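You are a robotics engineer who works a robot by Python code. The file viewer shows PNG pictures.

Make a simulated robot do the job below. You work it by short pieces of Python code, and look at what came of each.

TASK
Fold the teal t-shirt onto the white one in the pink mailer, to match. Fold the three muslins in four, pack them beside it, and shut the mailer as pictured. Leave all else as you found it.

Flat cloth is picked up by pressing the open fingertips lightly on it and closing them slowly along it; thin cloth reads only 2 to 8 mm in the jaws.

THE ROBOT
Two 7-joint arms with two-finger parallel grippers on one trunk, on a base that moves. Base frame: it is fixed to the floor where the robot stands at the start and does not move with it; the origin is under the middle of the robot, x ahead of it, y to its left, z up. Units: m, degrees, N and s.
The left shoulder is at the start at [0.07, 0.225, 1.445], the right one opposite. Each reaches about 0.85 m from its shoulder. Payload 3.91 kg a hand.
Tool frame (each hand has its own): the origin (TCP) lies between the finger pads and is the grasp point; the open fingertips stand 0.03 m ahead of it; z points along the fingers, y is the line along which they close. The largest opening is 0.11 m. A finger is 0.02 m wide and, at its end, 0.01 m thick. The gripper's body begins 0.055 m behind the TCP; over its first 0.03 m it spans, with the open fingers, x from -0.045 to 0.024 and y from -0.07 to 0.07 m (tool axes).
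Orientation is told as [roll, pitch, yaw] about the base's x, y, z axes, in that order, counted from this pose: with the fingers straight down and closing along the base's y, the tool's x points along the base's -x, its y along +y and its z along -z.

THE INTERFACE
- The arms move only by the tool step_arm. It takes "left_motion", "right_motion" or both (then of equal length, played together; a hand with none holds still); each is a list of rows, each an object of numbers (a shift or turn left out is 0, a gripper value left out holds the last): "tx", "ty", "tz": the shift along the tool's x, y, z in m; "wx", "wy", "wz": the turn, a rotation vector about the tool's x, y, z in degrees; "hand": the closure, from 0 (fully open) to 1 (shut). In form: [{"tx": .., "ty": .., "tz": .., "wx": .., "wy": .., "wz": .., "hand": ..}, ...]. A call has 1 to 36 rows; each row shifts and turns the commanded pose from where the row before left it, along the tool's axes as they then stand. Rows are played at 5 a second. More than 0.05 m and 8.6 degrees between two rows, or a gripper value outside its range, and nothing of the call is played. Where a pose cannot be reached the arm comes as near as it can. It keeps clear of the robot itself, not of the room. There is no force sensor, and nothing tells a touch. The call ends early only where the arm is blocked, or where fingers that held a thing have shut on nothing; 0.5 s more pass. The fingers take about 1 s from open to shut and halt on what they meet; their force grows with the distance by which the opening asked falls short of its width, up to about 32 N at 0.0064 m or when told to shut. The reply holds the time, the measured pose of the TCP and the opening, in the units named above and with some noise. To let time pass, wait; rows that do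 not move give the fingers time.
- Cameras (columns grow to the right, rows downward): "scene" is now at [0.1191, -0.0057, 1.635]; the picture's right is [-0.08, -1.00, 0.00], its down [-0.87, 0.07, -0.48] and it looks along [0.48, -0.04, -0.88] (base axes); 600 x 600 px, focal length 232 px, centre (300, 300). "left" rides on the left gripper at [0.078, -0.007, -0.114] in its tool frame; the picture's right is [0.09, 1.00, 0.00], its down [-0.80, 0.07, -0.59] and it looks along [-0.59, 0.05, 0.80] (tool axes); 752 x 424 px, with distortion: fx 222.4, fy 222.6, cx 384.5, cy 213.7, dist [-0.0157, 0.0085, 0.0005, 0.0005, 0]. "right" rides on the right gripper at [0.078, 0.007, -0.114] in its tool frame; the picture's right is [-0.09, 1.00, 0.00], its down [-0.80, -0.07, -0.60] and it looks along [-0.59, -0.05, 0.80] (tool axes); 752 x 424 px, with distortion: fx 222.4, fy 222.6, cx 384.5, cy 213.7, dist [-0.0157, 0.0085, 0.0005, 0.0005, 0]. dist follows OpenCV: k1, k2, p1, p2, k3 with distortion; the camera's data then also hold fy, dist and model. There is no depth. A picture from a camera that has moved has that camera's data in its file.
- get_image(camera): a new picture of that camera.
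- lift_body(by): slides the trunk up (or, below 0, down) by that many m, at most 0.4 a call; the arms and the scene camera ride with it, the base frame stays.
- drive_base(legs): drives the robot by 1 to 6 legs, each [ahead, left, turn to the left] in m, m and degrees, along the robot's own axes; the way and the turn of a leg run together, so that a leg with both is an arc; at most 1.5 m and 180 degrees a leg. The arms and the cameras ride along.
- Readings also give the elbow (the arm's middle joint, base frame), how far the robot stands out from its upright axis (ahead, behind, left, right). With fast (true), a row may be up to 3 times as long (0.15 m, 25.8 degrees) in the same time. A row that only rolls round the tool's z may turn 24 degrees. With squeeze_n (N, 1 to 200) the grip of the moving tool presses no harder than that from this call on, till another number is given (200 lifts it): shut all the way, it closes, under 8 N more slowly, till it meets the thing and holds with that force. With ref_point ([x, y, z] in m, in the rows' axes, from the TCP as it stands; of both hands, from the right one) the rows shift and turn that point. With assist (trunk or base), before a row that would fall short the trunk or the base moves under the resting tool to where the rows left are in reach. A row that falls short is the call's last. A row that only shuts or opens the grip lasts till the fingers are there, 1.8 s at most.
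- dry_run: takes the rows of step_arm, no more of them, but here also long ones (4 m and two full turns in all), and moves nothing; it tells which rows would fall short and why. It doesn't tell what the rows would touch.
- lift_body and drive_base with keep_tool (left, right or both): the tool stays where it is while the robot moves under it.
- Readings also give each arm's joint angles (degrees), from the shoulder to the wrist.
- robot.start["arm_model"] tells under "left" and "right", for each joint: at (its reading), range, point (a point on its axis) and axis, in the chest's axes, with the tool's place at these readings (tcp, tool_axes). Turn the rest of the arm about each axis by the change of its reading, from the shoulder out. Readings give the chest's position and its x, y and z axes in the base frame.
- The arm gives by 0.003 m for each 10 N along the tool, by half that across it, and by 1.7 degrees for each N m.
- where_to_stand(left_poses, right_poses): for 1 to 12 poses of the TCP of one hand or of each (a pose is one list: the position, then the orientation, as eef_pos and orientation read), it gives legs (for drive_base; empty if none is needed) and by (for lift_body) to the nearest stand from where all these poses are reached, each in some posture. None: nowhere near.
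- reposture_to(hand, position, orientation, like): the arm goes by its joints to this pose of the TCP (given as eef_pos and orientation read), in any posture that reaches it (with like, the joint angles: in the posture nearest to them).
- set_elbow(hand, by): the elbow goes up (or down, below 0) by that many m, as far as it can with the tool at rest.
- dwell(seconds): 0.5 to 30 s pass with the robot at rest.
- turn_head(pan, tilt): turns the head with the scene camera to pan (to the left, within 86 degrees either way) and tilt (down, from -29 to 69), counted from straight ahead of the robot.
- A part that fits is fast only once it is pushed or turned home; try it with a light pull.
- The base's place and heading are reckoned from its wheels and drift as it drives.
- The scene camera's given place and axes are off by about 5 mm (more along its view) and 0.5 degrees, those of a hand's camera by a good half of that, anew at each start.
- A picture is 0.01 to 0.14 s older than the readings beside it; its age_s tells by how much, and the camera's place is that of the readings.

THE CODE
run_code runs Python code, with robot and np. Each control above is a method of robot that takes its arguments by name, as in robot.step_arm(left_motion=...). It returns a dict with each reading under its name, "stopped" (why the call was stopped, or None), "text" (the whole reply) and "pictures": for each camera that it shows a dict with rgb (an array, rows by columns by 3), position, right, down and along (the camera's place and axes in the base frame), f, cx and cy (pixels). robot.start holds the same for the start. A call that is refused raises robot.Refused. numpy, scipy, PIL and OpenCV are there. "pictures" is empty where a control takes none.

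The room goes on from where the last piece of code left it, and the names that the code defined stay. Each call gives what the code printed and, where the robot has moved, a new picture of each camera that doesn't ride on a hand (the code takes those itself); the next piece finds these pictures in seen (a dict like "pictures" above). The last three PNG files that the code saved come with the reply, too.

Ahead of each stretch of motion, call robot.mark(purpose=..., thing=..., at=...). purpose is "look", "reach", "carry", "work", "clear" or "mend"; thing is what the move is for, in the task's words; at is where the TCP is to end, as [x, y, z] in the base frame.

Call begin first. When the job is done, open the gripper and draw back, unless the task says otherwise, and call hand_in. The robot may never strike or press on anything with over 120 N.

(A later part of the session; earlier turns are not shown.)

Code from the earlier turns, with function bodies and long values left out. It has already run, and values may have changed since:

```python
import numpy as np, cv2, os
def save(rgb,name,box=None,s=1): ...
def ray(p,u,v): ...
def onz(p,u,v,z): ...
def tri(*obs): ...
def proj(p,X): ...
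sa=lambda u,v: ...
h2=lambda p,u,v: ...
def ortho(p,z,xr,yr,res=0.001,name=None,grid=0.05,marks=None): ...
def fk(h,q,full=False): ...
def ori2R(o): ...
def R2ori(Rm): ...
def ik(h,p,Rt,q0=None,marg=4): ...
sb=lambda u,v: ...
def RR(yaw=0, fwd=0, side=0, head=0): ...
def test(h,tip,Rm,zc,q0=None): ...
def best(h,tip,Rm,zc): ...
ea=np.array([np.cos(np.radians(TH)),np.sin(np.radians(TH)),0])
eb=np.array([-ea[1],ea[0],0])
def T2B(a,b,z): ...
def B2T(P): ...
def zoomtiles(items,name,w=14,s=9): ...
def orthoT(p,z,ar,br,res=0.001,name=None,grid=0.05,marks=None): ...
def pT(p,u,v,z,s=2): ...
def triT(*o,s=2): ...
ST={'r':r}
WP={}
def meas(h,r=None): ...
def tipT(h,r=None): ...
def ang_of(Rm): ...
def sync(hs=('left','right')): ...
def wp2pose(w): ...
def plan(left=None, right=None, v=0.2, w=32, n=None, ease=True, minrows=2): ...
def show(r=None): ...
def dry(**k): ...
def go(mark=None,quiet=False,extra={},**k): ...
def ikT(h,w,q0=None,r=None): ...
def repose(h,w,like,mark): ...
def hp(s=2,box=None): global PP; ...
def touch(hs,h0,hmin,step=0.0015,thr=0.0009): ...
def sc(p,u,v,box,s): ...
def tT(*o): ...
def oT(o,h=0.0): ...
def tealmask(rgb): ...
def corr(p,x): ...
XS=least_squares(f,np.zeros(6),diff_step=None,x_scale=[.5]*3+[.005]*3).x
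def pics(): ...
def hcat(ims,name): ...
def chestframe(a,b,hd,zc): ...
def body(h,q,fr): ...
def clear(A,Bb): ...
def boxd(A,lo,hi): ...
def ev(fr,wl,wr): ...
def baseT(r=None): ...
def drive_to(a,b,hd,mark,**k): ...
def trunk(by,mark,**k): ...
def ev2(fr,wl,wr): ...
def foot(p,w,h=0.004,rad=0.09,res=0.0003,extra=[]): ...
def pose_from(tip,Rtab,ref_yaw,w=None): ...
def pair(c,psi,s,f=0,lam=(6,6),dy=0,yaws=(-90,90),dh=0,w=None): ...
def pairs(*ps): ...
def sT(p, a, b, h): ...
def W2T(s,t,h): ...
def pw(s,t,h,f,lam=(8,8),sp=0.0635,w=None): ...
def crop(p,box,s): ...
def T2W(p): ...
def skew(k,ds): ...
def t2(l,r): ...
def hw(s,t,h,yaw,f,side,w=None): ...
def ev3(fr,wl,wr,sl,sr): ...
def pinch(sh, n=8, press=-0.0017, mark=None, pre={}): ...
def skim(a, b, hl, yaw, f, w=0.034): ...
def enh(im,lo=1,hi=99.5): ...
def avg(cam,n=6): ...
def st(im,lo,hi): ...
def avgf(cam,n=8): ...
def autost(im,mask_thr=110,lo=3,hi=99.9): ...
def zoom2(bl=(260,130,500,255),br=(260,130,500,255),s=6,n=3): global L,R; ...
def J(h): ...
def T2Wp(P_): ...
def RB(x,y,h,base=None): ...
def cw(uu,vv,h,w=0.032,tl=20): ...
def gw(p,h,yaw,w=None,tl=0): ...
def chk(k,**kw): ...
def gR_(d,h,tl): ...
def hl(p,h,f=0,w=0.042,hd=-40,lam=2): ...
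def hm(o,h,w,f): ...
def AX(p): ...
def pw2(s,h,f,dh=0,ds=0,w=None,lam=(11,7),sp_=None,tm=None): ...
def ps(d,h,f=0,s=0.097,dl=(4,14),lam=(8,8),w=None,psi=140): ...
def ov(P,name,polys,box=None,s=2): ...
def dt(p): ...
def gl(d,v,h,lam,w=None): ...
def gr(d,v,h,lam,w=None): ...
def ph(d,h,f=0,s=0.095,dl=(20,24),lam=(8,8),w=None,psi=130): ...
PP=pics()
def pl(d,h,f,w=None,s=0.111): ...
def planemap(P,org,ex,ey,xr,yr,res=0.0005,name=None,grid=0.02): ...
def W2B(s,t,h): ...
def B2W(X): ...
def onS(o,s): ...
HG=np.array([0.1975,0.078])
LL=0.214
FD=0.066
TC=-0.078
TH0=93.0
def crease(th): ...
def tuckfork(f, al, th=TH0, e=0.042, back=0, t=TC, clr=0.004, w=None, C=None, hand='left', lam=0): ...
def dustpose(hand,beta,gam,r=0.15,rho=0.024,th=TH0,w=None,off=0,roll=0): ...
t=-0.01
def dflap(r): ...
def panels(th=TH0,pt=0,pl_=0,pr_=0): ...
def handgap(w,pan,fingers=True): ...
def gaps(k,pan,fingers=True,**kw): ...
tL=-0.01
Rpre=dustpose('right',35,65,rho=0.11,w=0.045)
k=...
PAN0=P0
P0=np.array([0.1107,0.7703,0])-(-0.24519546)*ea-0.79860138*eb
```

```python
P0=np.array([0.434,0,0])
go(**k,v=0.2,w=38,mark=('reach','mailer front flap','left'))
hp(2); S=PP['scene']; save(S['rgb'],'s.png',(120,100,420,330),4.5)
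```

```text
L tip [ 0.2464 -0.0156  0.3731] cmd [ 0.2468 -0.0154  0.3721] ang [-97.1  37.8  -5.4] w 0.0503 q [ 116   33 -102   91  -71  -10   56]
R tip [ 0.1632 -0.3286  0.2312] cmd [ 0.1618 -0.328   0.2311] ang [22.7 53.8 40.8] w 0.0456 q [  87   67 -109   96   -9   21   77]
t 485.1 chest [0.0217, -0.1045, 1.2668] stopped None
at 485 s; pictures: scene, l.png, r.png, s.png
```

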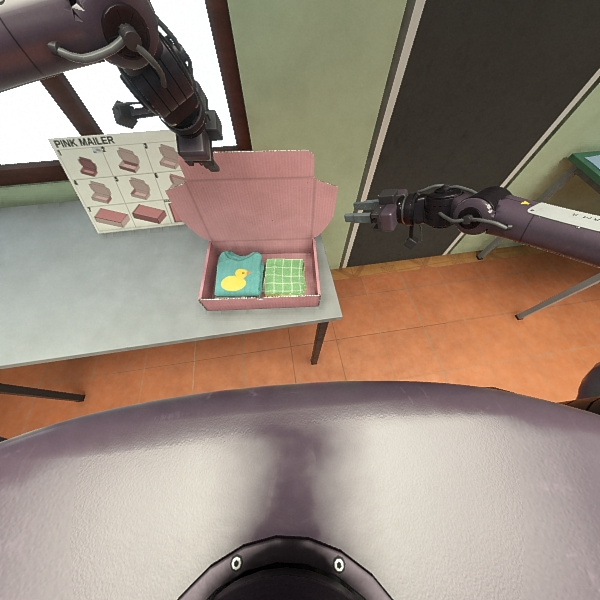

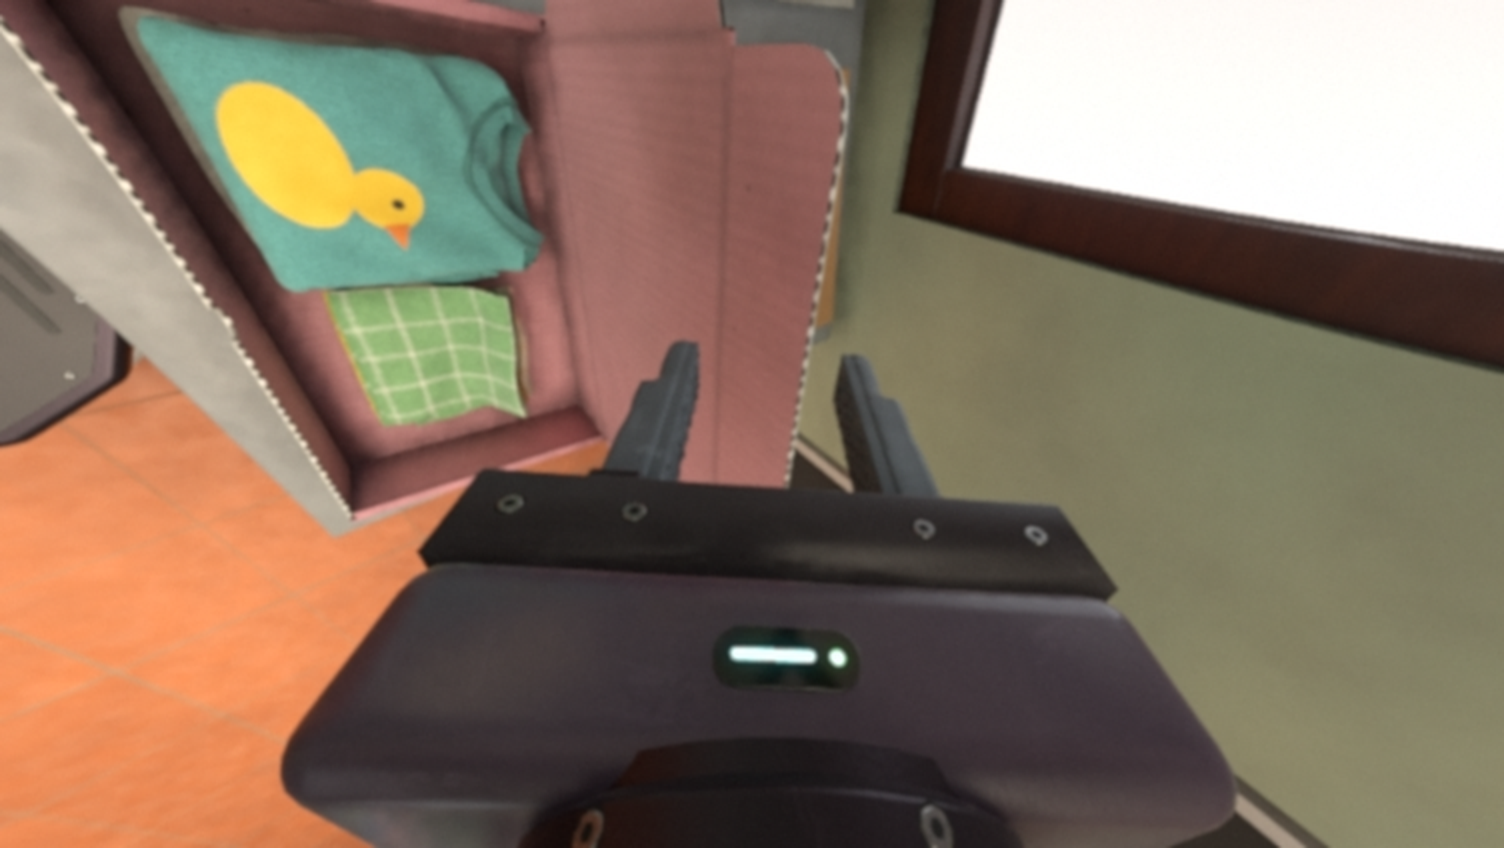

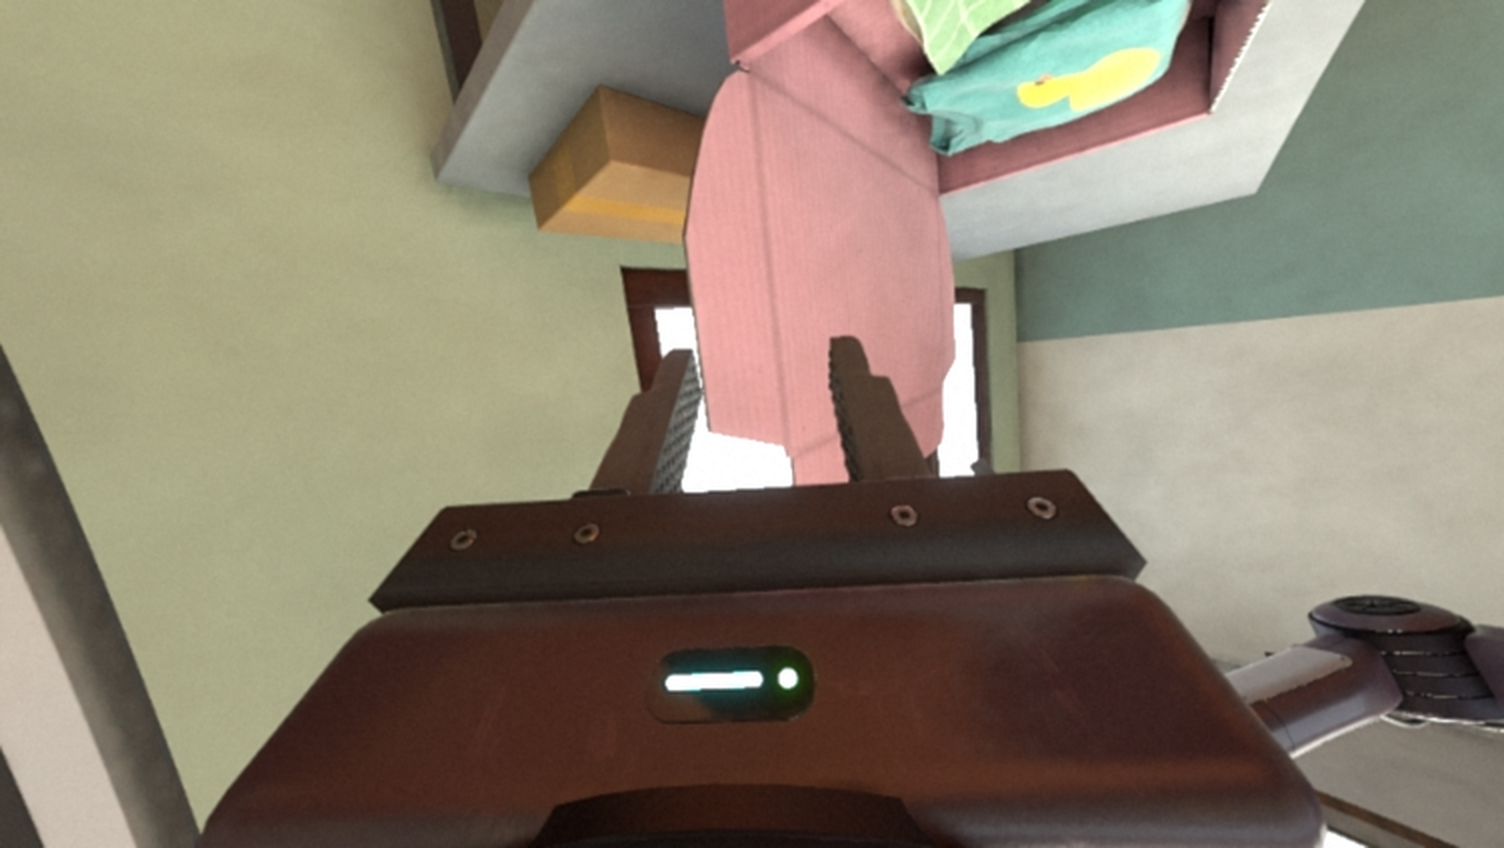

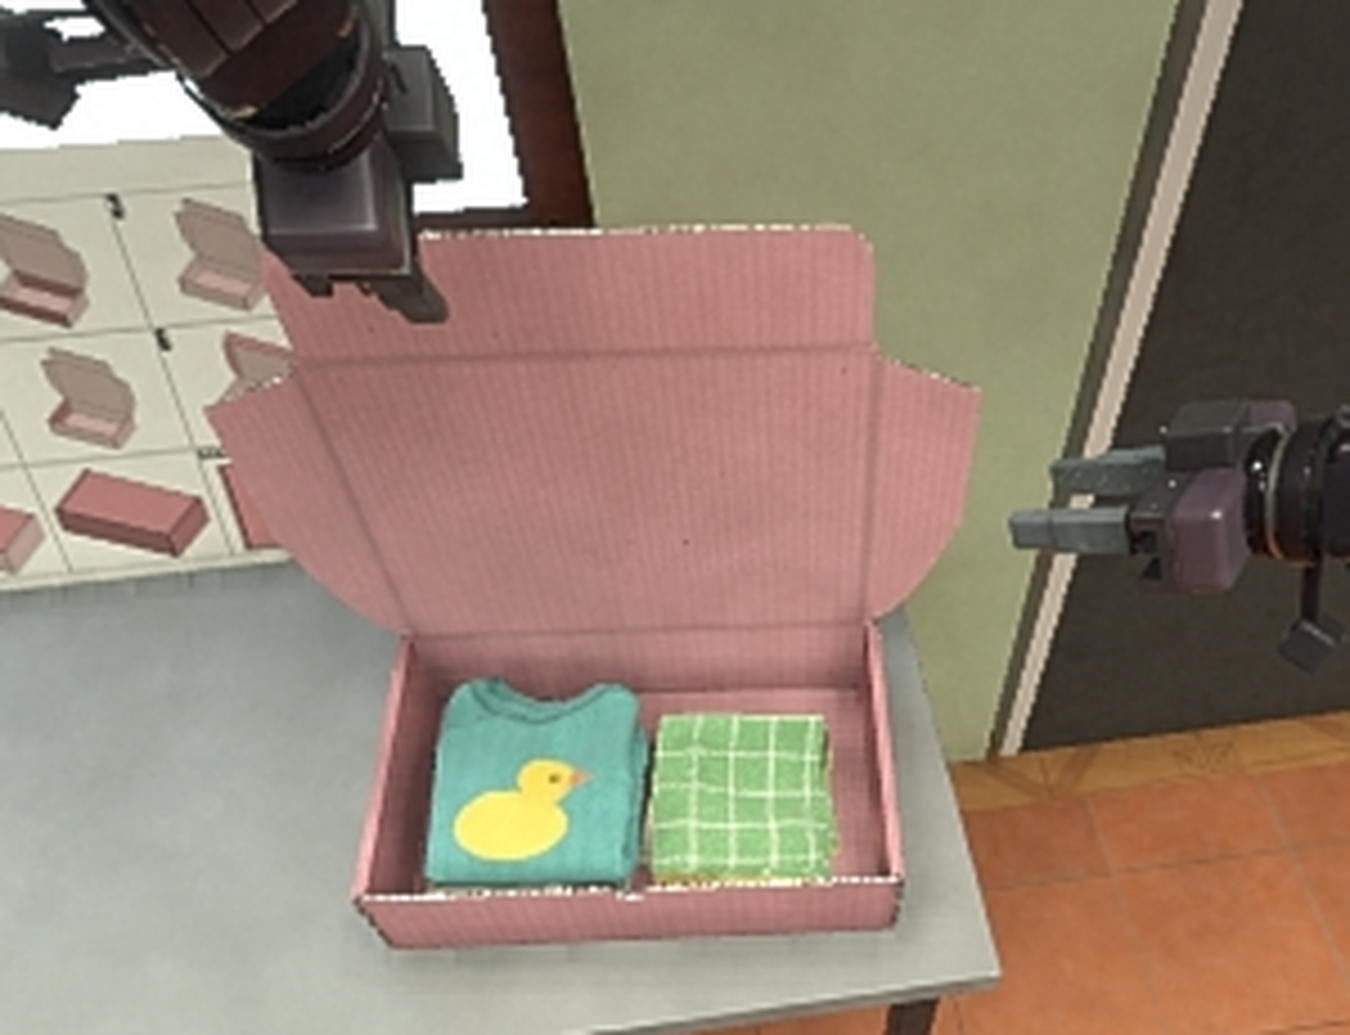

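```python
L=avgf('left',4); R=avgf('right',4); S=corr(avgf('scene',8),XS)
def outline(th=TH0,pt=0,pl_=0,pr_=0):
    ell=np.array([-np.cos(np.radians(th)),0,np.sin(np.radians(th))]); nn=np.array([-np.sin(np.radians(th)),0,-np.cos(np.radians(th))]); ey=np.array([0,1.,0]); H=np.array([HG[0],TC,HG[1]])
    ps_=[[H+HW*ey,H+HW*ey+LL*ell,H-HW*ey+LL*ell,H-HW*ey,H+HW*ey]]
    d=np.cos(np.radians(pt))*ell+np.sin(np.radians(pt))*nn; c=H+LL*ell
    ps_.append([c+0.158*ey,c+0.158*ey+FD*d,c-0.158*ey+FD*d,c-0.158*ey])
    for sg,p in ((1,pl_),(-1,pr_)):
        dv=np.cos(np.radians(p))*sg*ey+np.sin(np.radians(p))*nn
        ps_.append([H+r*ell+sg*HW*ey+dflap(r)*dv for r in (0,0.02,0.04,0.06,0.1,0.14,0.19,0.212)])
    ps_.append([(0.197,0.087,0.077),(-0.018,0.087,0.077),(-0.018,-0.243,0.077),(0.197,-0.243,0.077)])
    return [([W2T(*x) for x in p],'yellow') for p in ps_]
HW=0.164
ov(L,'l.png',outline(),(230,0,480,260),4.5); ov(R,'r.png',outline(),(300,0,540,260),4.5); ov(S,'s.png',outline(),(150,135,360,320),6)
```

```text
at 485 s; pictures: l.png, r.png, s.png
```

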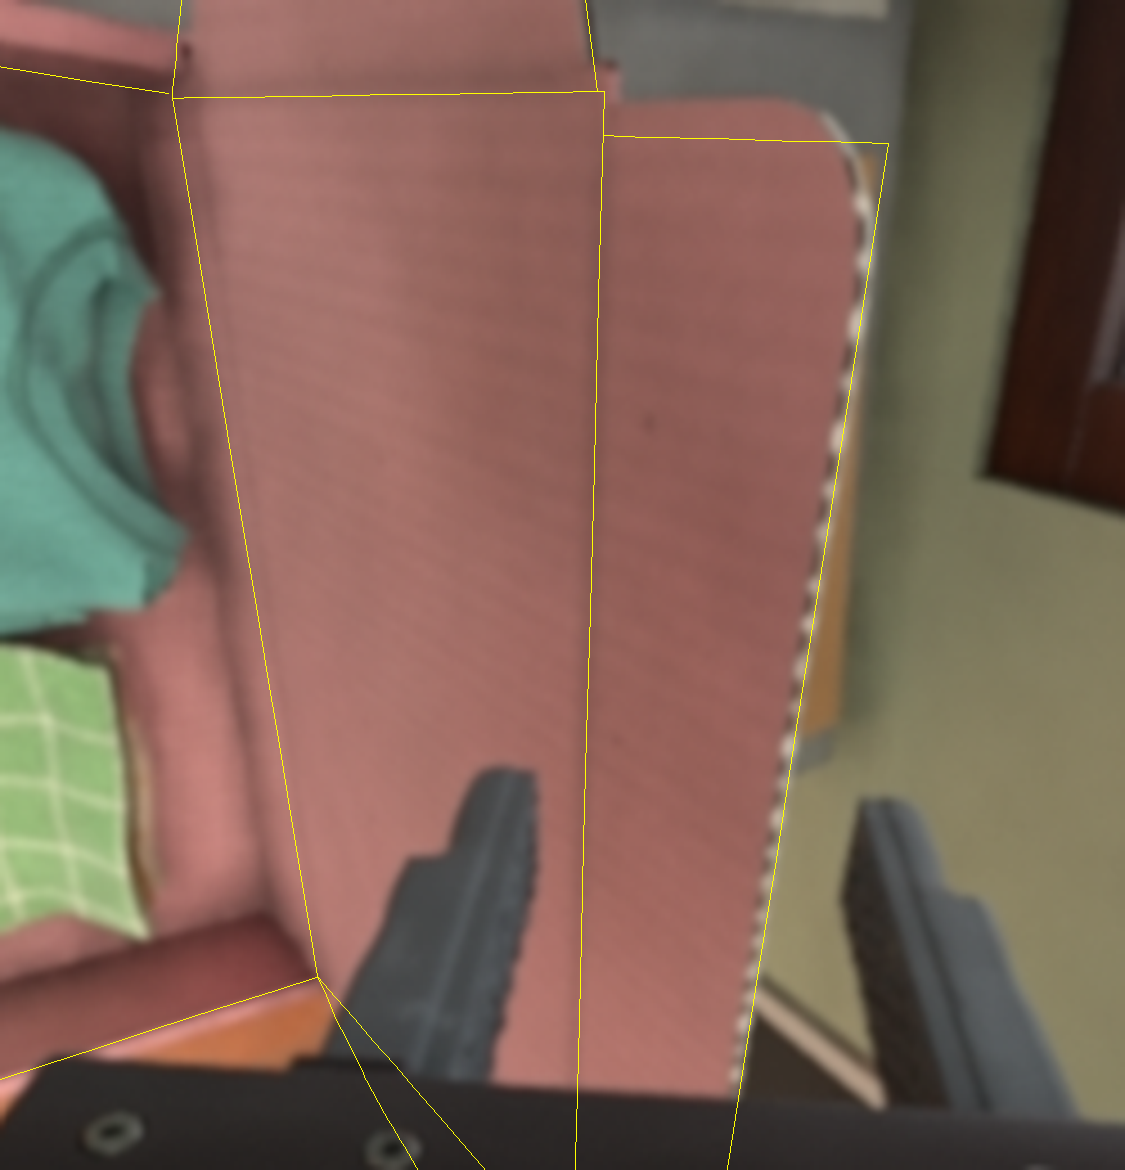

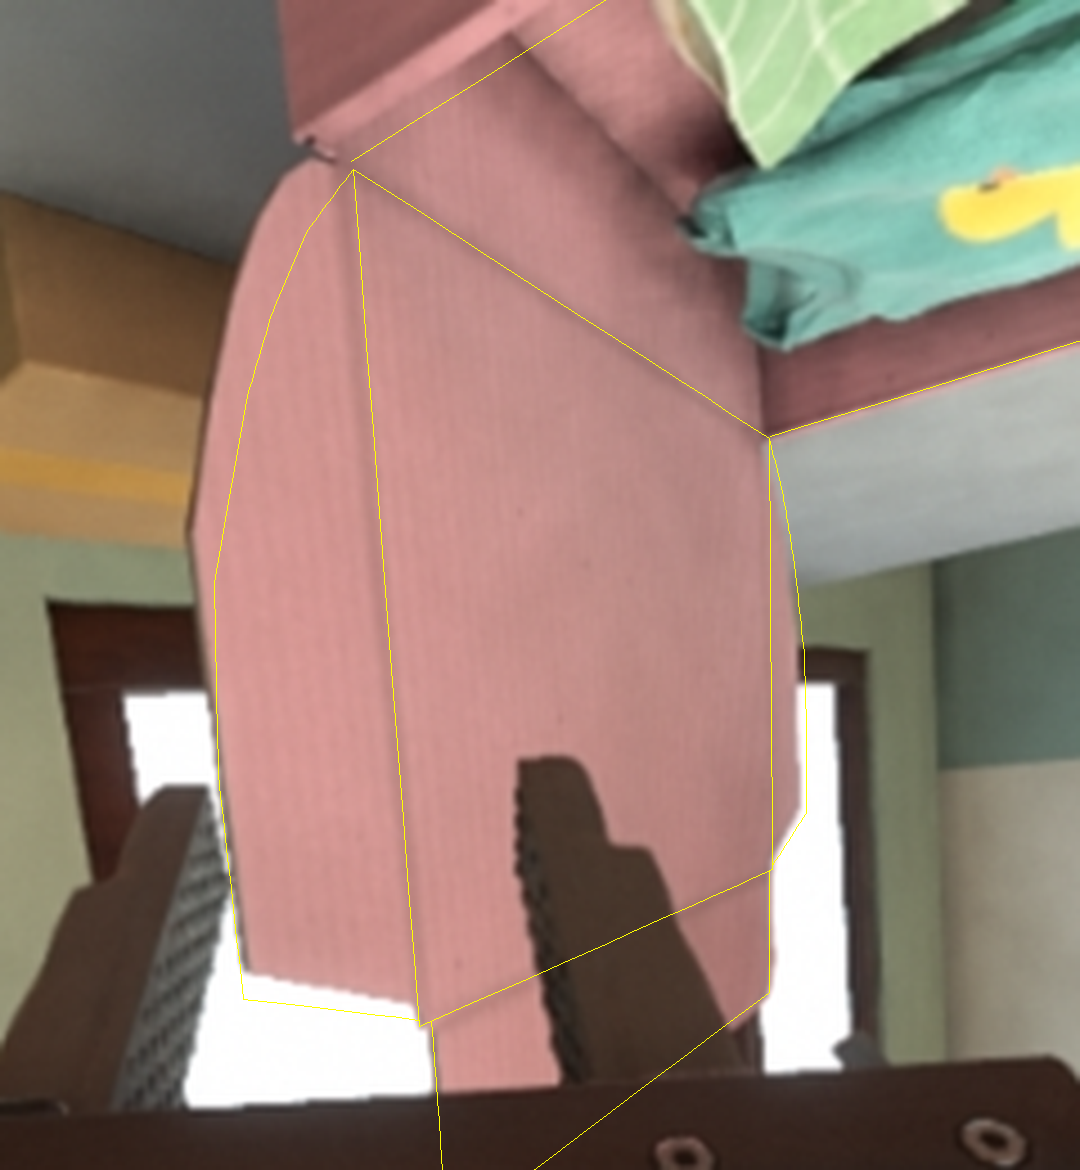

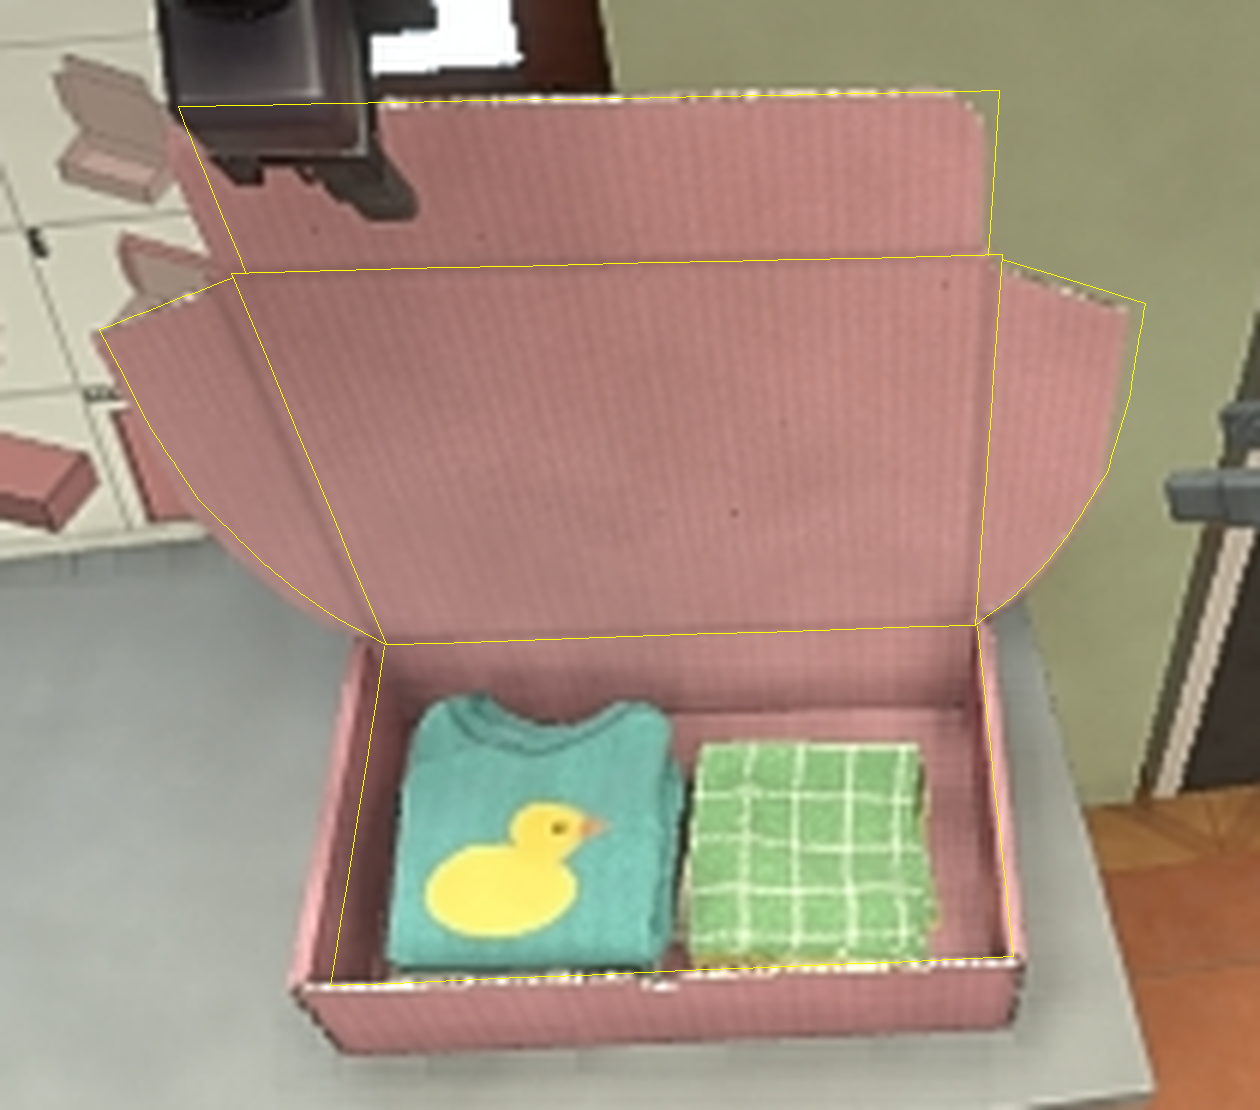

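```python
HW=0.166; TC=-0.077; HG=np.array([0.199,0.078]); TH0=92.4
print(crease(TH0))
robot.mark(purpose='reach',thing='mailer front flap',at=[float(x) for x in wp2pose(tuckfork(38,38+TH0-90,t=tL))[0]])
r=robot.set_elbow(hand='left',by=-0.27); ST['r']=r; show(); print(r['text'][:300])
```

```text
[0.20796139 0.29181229]
L tip [ 0.2465 -0.0155  0.373 ] cmd [ 0.2468 -0.0154  0.3721] ang [-97.   37.7  -5.5] w 0.0503 q [100  33 -79  88 -83 -23  50]
R tip [ 0.1624 -0.3286  0.2311] cmd [ 0.1618 -0.328   0.2311] ang [22.8 53.7 40.9] w 0.0456 q [  87   67 -109   96  -10   21   77]
t 486.2 chest [0.022, -0.1044, 1.2655] stopped None
clock: 486.2
left_eef_pos: [0.6624, 0.0101, 1.1791]
left_orientation: [38.0, 0.0, -93.2]
left_gripper_width: 0.0503
left_joint angles: [99.6, 33.3, -78.6, 87.8, -83.1, -22.8, 49.5]
left_elbow: [0.358, 0.259, 1.313]
left hand out of reach, approached as far as the arm can: row 1
right_eef_pos: [0.612
at 486 s; pictures: scene
```

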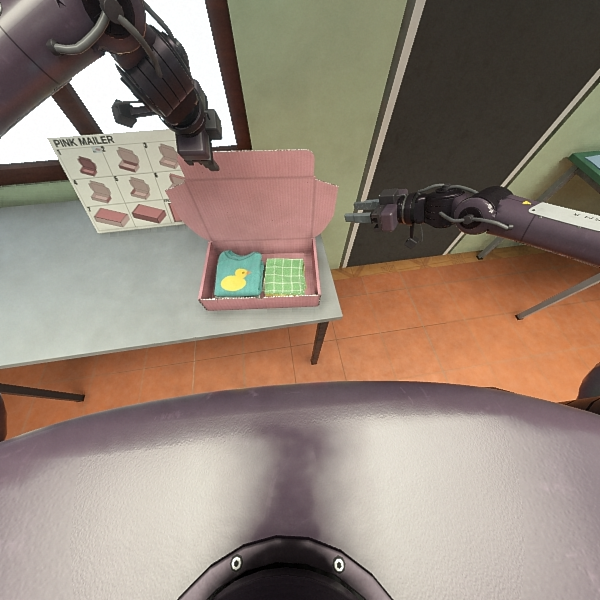

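```python
def tuckfork(f,al,th=None,e=0.042,back=0,t=None,clr=0.004,w=None,hand='left',lam=0):
    th=TH0 if th is None else th; t=tL if t is None else t; C=crease(th)
    a=np.radians(f-al); E=C+FD*np.array([-np.sin(a),np.cos(a)])
    z=np.array([np.sin(np.radians(f)),-np.cos(np.radians(f))]); n=np.array([-z[1],z[0]])
    w0=e*np.tan(np.radians(al))+0.003/np.cos(np.radians(al))+clr
    tip=E+(e-back)*z+n*(0.0015+clr/2-w0/2)
    return hw(tip[0],t,tip[1],-90 if hand=='left' else 90,f,-lam if hand=='left' else lam,w0 if w is None else w)
A0=38+TH0-90
k=dict(left=[tuckfork(38,A0,back=0.03,w=0.051),tuckfork(38,A0,w=0.047)])
gaps(k,panels(TH0),v=0.09); assert 'every row' in dry(**k,v=0.09)['text']
go(**k,v=0.09,mark=('reach','mailer front flap','left'))
hp(2)
```

```text
left 6 {'lid': (0.0083, 'f-', 5), 'tuck': (0.005, 'f-', 5), 'dl': (0.0875, 'f-', 5), 'dr': (0.2088, 'rail', 5), 'box': (0.2142, 'f-', 5)}
rows 6 every row is in reach
L tip [ 0.2901 -0.0219  0.3143] cmd [ 0.2913 -0.0225  0.3134] ang [-97.1  37.7  -5.4] w 0.0472 q [100  30 -92  80 -68 -20  45]
R tip [ 0.1624 -0.3284  0.2308] cmd [ 0.1618 -0.328   0.2311] ang [22.7 53.8 40.8] w 0.0456 q [  87   67 -109   96   -9   21   77]
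t 487.9 chest [0.0218, -0.1045, 1.2662] stopped None
at 488 s; pictures: scene, l.png, r.png
```

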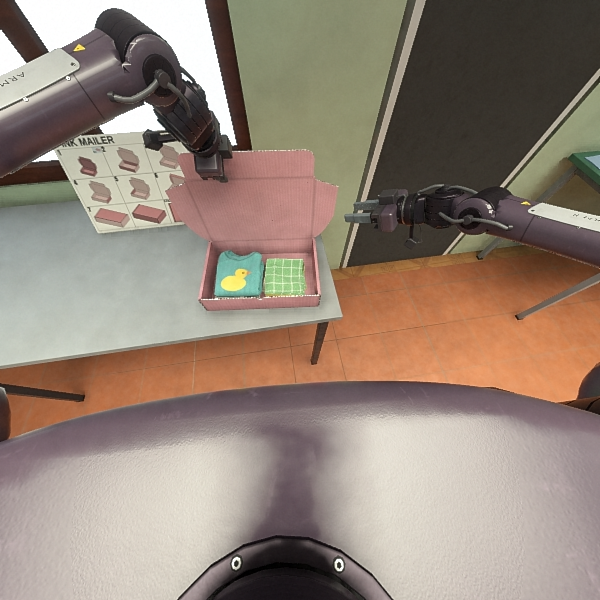

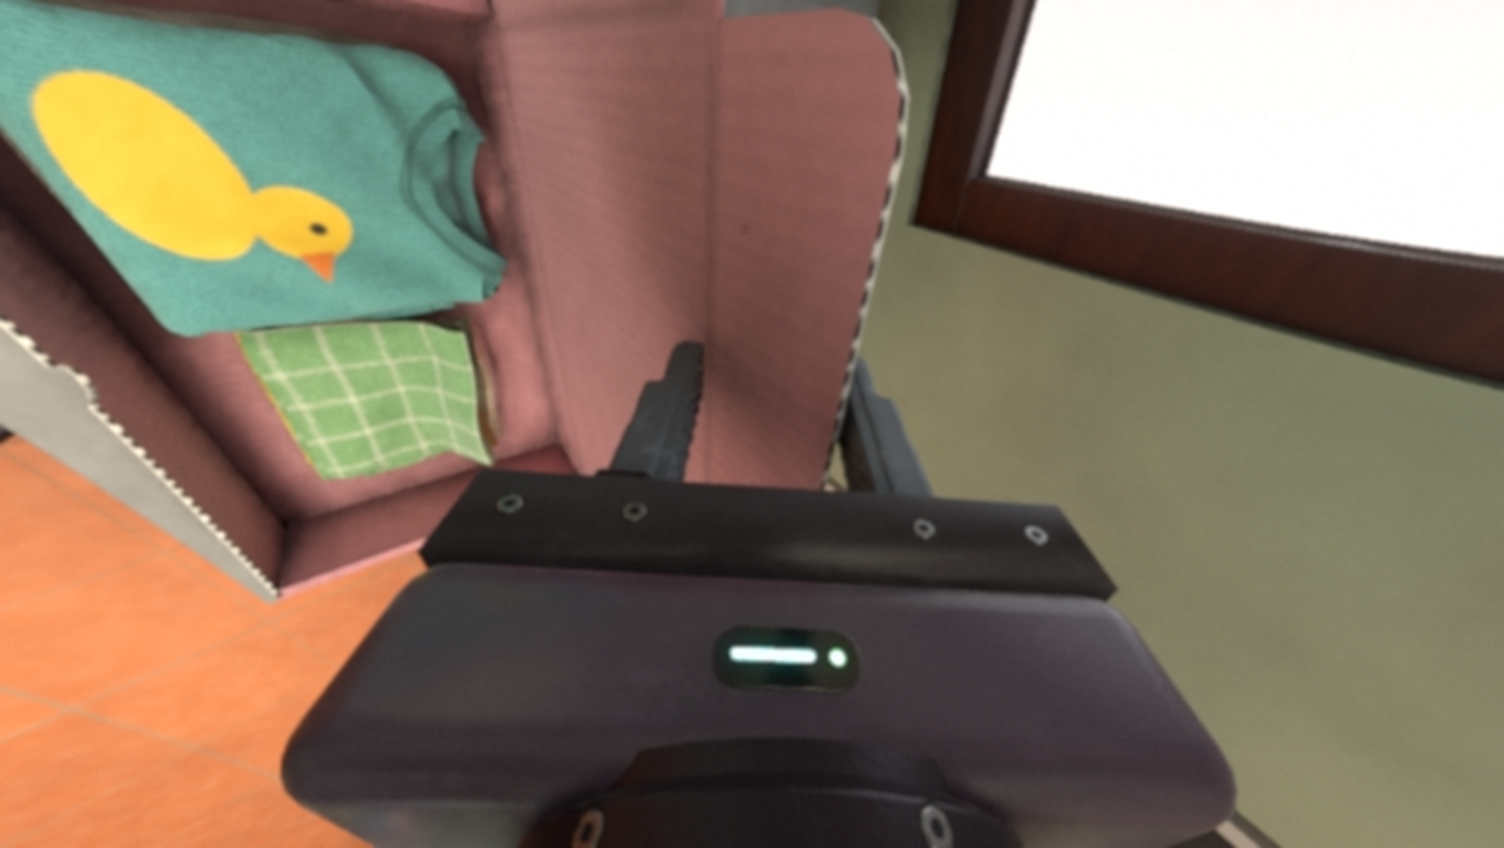

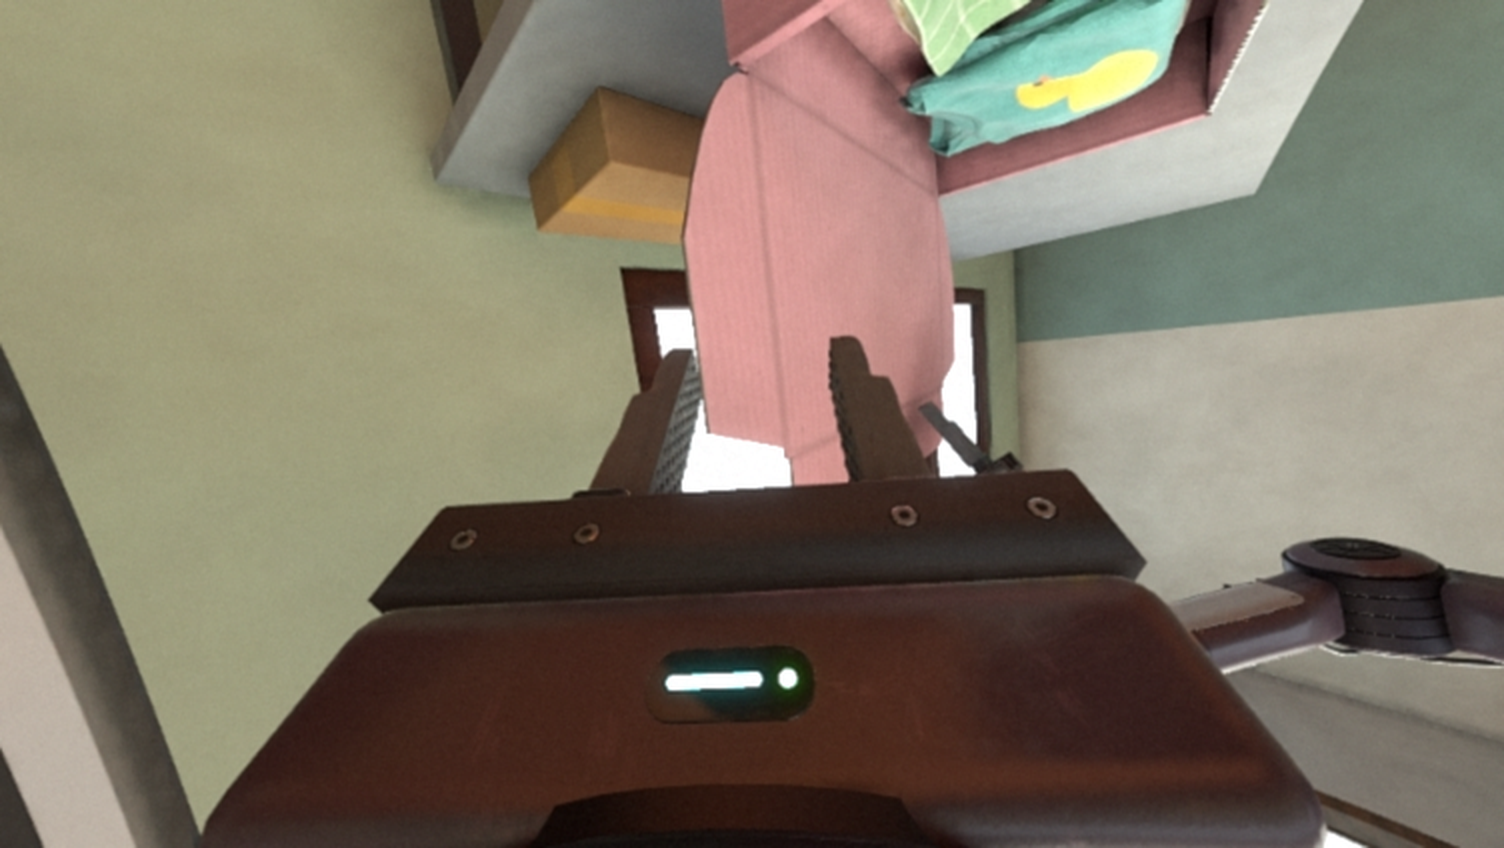

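```python
k=dict(left=[tuckfork(38,33,clr=0.004),tuckfork(39,24,clr=0.002),tuckfork(41,15,clr=0.001),tuckfork(44,8,clr=0.0)])
assert 'every row' in dry(**k,n=6,ease=False)['text']
go(**k,n=6,ease=False,mark=('work','mailer front flap','left'))
L=avgf('left',2); R=avgf('right',2); S=corr(avgf('scene',4),XS)
ol=outline(TH0,44-8+TH0-90)
ov(L,'l.png',ol,(150,0,550,260),3); ov(R,'r.png',ol,(300,0,560,260),4); ov(S,'s.png',ol,(150,115,360,320),5)
```

```text
rows 6 every row is in reach
L tip [ 0.2631 -0.0181  0.3181] cmd [ 0.2657 -0.0184  0.3129] ang [-96.3  43.7  -6.3] w 0.0265 q [ 99  37 -92  93 -66 -28  50]
R tip [ 0.1617 -0.3284  0.231 ] cmd [ 0.1618 -0.328   0.2311] ang [22.7 53.8 40.8] w 0.0456 q [  87   67 -109   96   -9   22   77]
t 489.6 chest [0.0202, -0.1044, 1.2663] stopped None
at 490 s; pictures: scene, l.png, r.png, s.png
```

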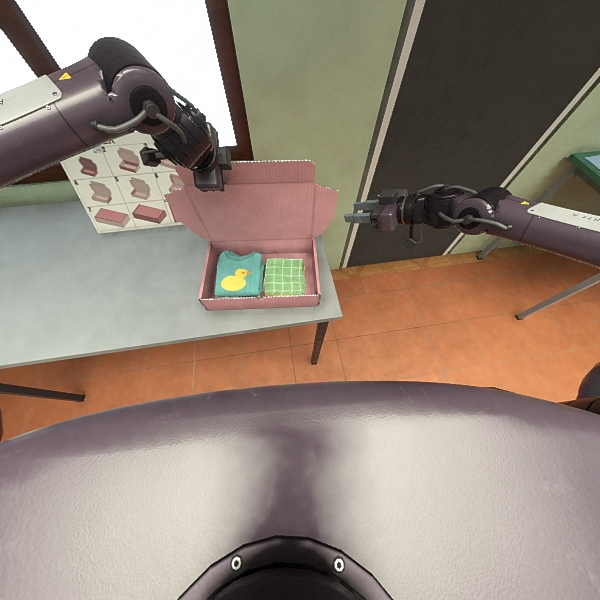

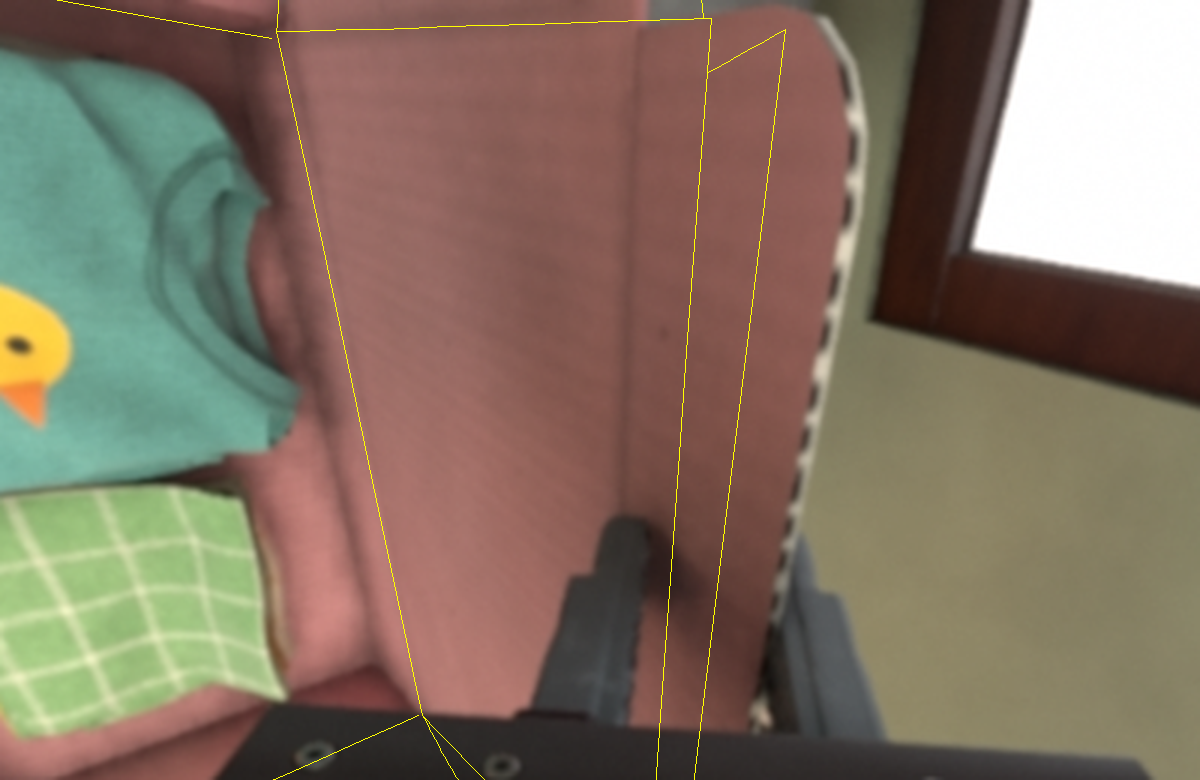

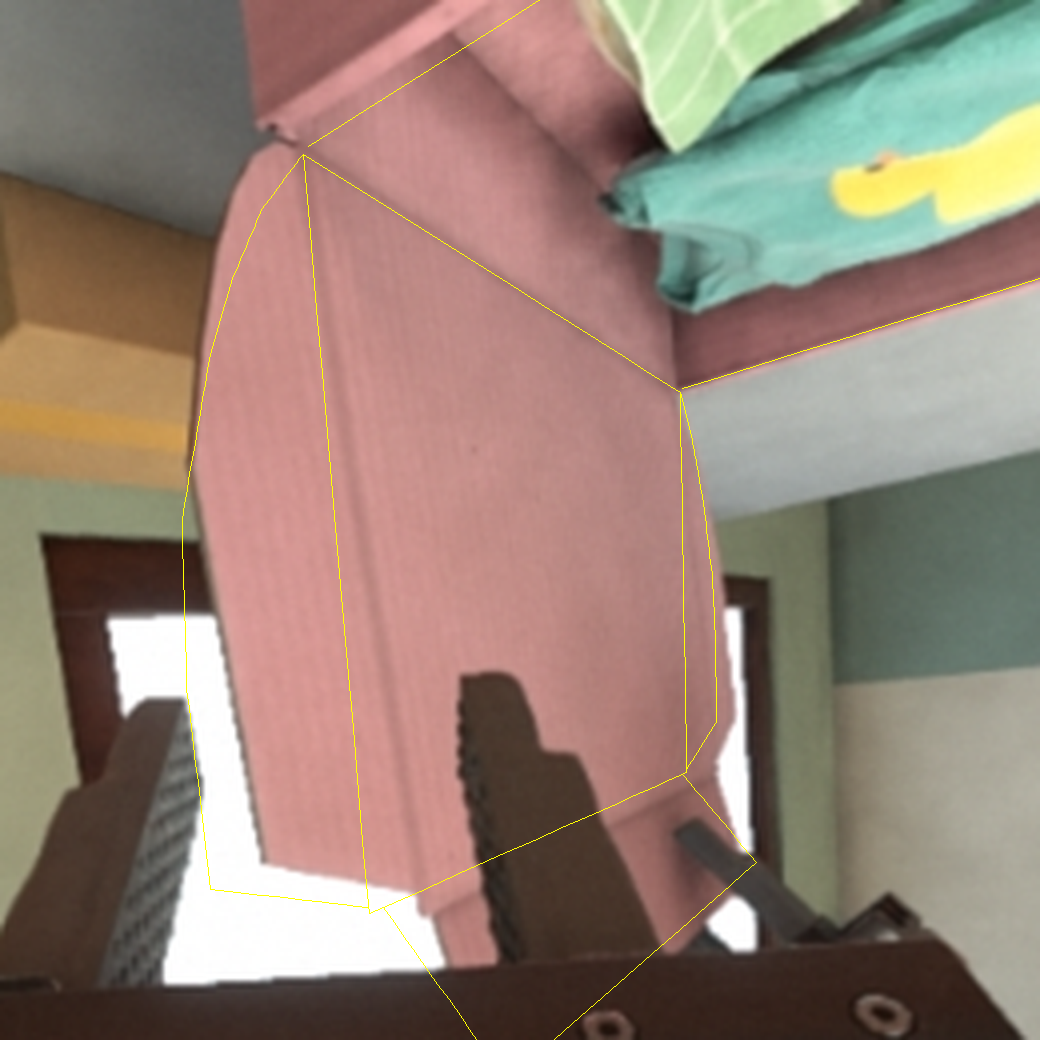

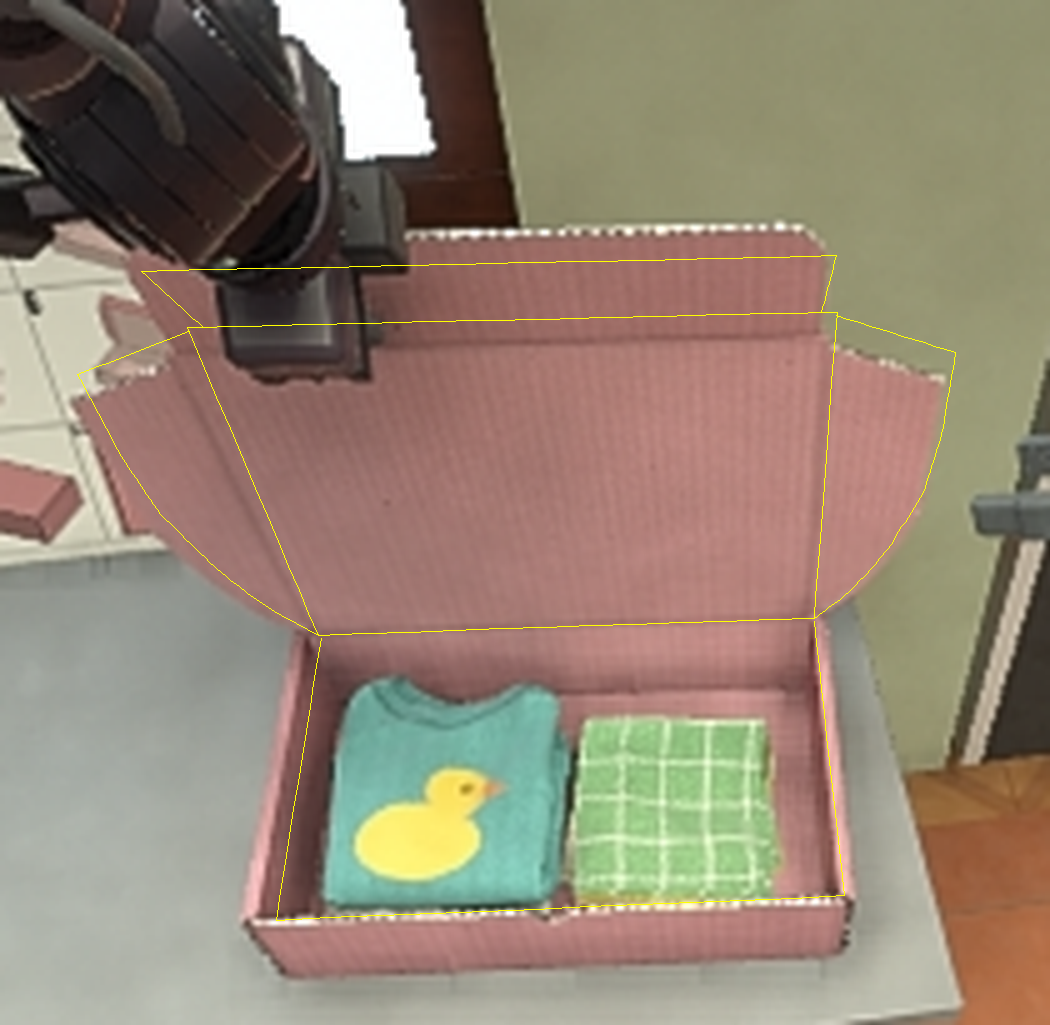

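```python
from scipy.optimize import least_squares
def lineres(o,sh):
    # distance of a pixel's ray from a line along t through (s,h)
    P=o[0]; c=B2W(np.array(P['position'])); org,d=ray(*o); q=B2W(org+d*0.3/np.linalg.norm(d)); d=(q-c)[[0,2]]; d/=np.linalg.norm(d)
    v=np.array(sh)-c[[0,2]]; return d[0]*v[1]-d[1]*v[0]
def edgeof(th,ph): a=np.radians(th-ph); return crease(th)+FD*np.array([-np.cos(a),np.sin(a)])
def fitlid(cr,ed,x0=(88,10)):
    f=lambda x:[lineres(o,crease(x[0])) for o in cr]+[lineres(o,edgeof(*x)) for o in ed]
    s=least_squares(f,x0); print('theta,phi',s.x.round(1),'res',np.round(s.fun,4)); return s.x
BL=(150,0,550,260); BR=(300,0,560,260); BS=(150,115,360,320)
x=fitlid([sc(L,631,250,BL,3),sc(L,623,480,BL,3),sc(R,655,800,BR,4),sc(S,600,342,BS,5)],[sc(L,838,280,BL,3),sc(L,803,480,BL,3),sc(S,600,233,BS,5)])
tp=T2W(tipT('left')); f=43.7/np.cos(np.radians(6.3))*0+44; z=np.array([np.sin(np.radians(f)),-np.cos(np.radians(f))]); n=np.array([-z[1],z[0]])
E=edgeof(*x); print('E',E,'tip',tp,'e',(tp[[0,2]]-E)@z,'n',(E-tp[[0,2]])@n,'cmd',T2W(WP['left'][:3]))
```

```text
theta,phi [87.4 10.9] res [-0.0003  0.0003  0.0008  0.0006 -0.0001 -0.0004  0.0006]
E [0.17397025 0.35597148] tip [ 0.1937 -0.0101  0.3181] e 0.04094789445253844 n 0.012115344157155244 cmd [ 0.1962 -0.01    0.3129]
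at 490 s; pictures: none, as the robot has not moved
```

```python
def tuckdrive(ph,f,w,th=87.6,e=0.041,t=None,lift=0):
    z=np.array([np.sin(np.radians(f)),-np.cos(np.radians(f))]); n=np.array([-z[1],z[0]])
    tip=edgeof(th,ph)+e*z-n*(w/2-0.0013-lift)
    return hw(tip[0],tL if t is None else t,tip[1],-90,f,0,w)
w_=list(hw(0.1942,tL,0.3178,-90,44,0,0.036))
go(left=w_,n=2,ease=False,mark=('mend','mailer front flap','left'))
R=avgf('right',2); L=avgf('left',2); save(L['rgb'],'l0.png',BL,2)
k=dict(left=[tuckdrive(12,45,0.036),tuckdrive(22,50,0.036),tuckdrive(36,56,0.036),tuckdrive(52,62,0.036)])
gaps(k,panels(87.6,52),v=0.05,w=20)
assert 'every row' in dry(**k,v=0.05,w=20)['text']
go(**k,v=0.05,w=20,mark=('work','mailer front flap','left'))
L=avgf('left',2); R=avgf('right',2); S=corr(avgf('scene',4),XS)
ol=outline(87.6,52)
ov(L,'l.png',ol,BL,3); ov(R,'r.png',ol,BR,4); ov(S,'s.png',ol,BS,5)
```

```text
L tip [ 0.2634 -0.0178  0.3183] cmd [ 0.2637 -0.0181  0.3178] ang [-96.4  43.5  -6.2] w 0.0359 q [ 99  37 -92  93 -66 -28  50]
R tip [ 0.1626 -0.3284  0.2308] cmd [ 0.1618 -0.328   0.2311] ang [22.7 53.8 40.8] w 0.0456 q [  87   67 -109   96   -9   21   77]
t 490.5 chest [0.0218, -0.1045, 1.2662] stopped None
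left 6 {'lid': (0.0158, 'f-', 0), 'tuck': (0.0, 'f-', 0), 'dl': (0.0887, 'f-', 0), 'dr': (0.2123, 'rail', 0), 'box': (0.1985, 'f-', 5)}
rows 6 every row is in reach
L tip [ 0.2323 -0.0135  0.3047] cmd [ 0.2346 -0.0134  0.2962] ang [-94.2  62.2  -8. ] w 0.0374 q [ 94  47 -99 112 -43 -52  43]
R tip [ 0.1614 -0.3283  0.231 ] cmd [ 0.1618 -0.328   0.2311] ang [22.7 53.8 40.8] w 0.0456 q [  87   67 -109   96   -9   22   77]
t 492.3 chest [0.0188, -0.1045, 1.2662] stopped None
at 492 s; pictures: scene, l.png, r.png, s.png
```

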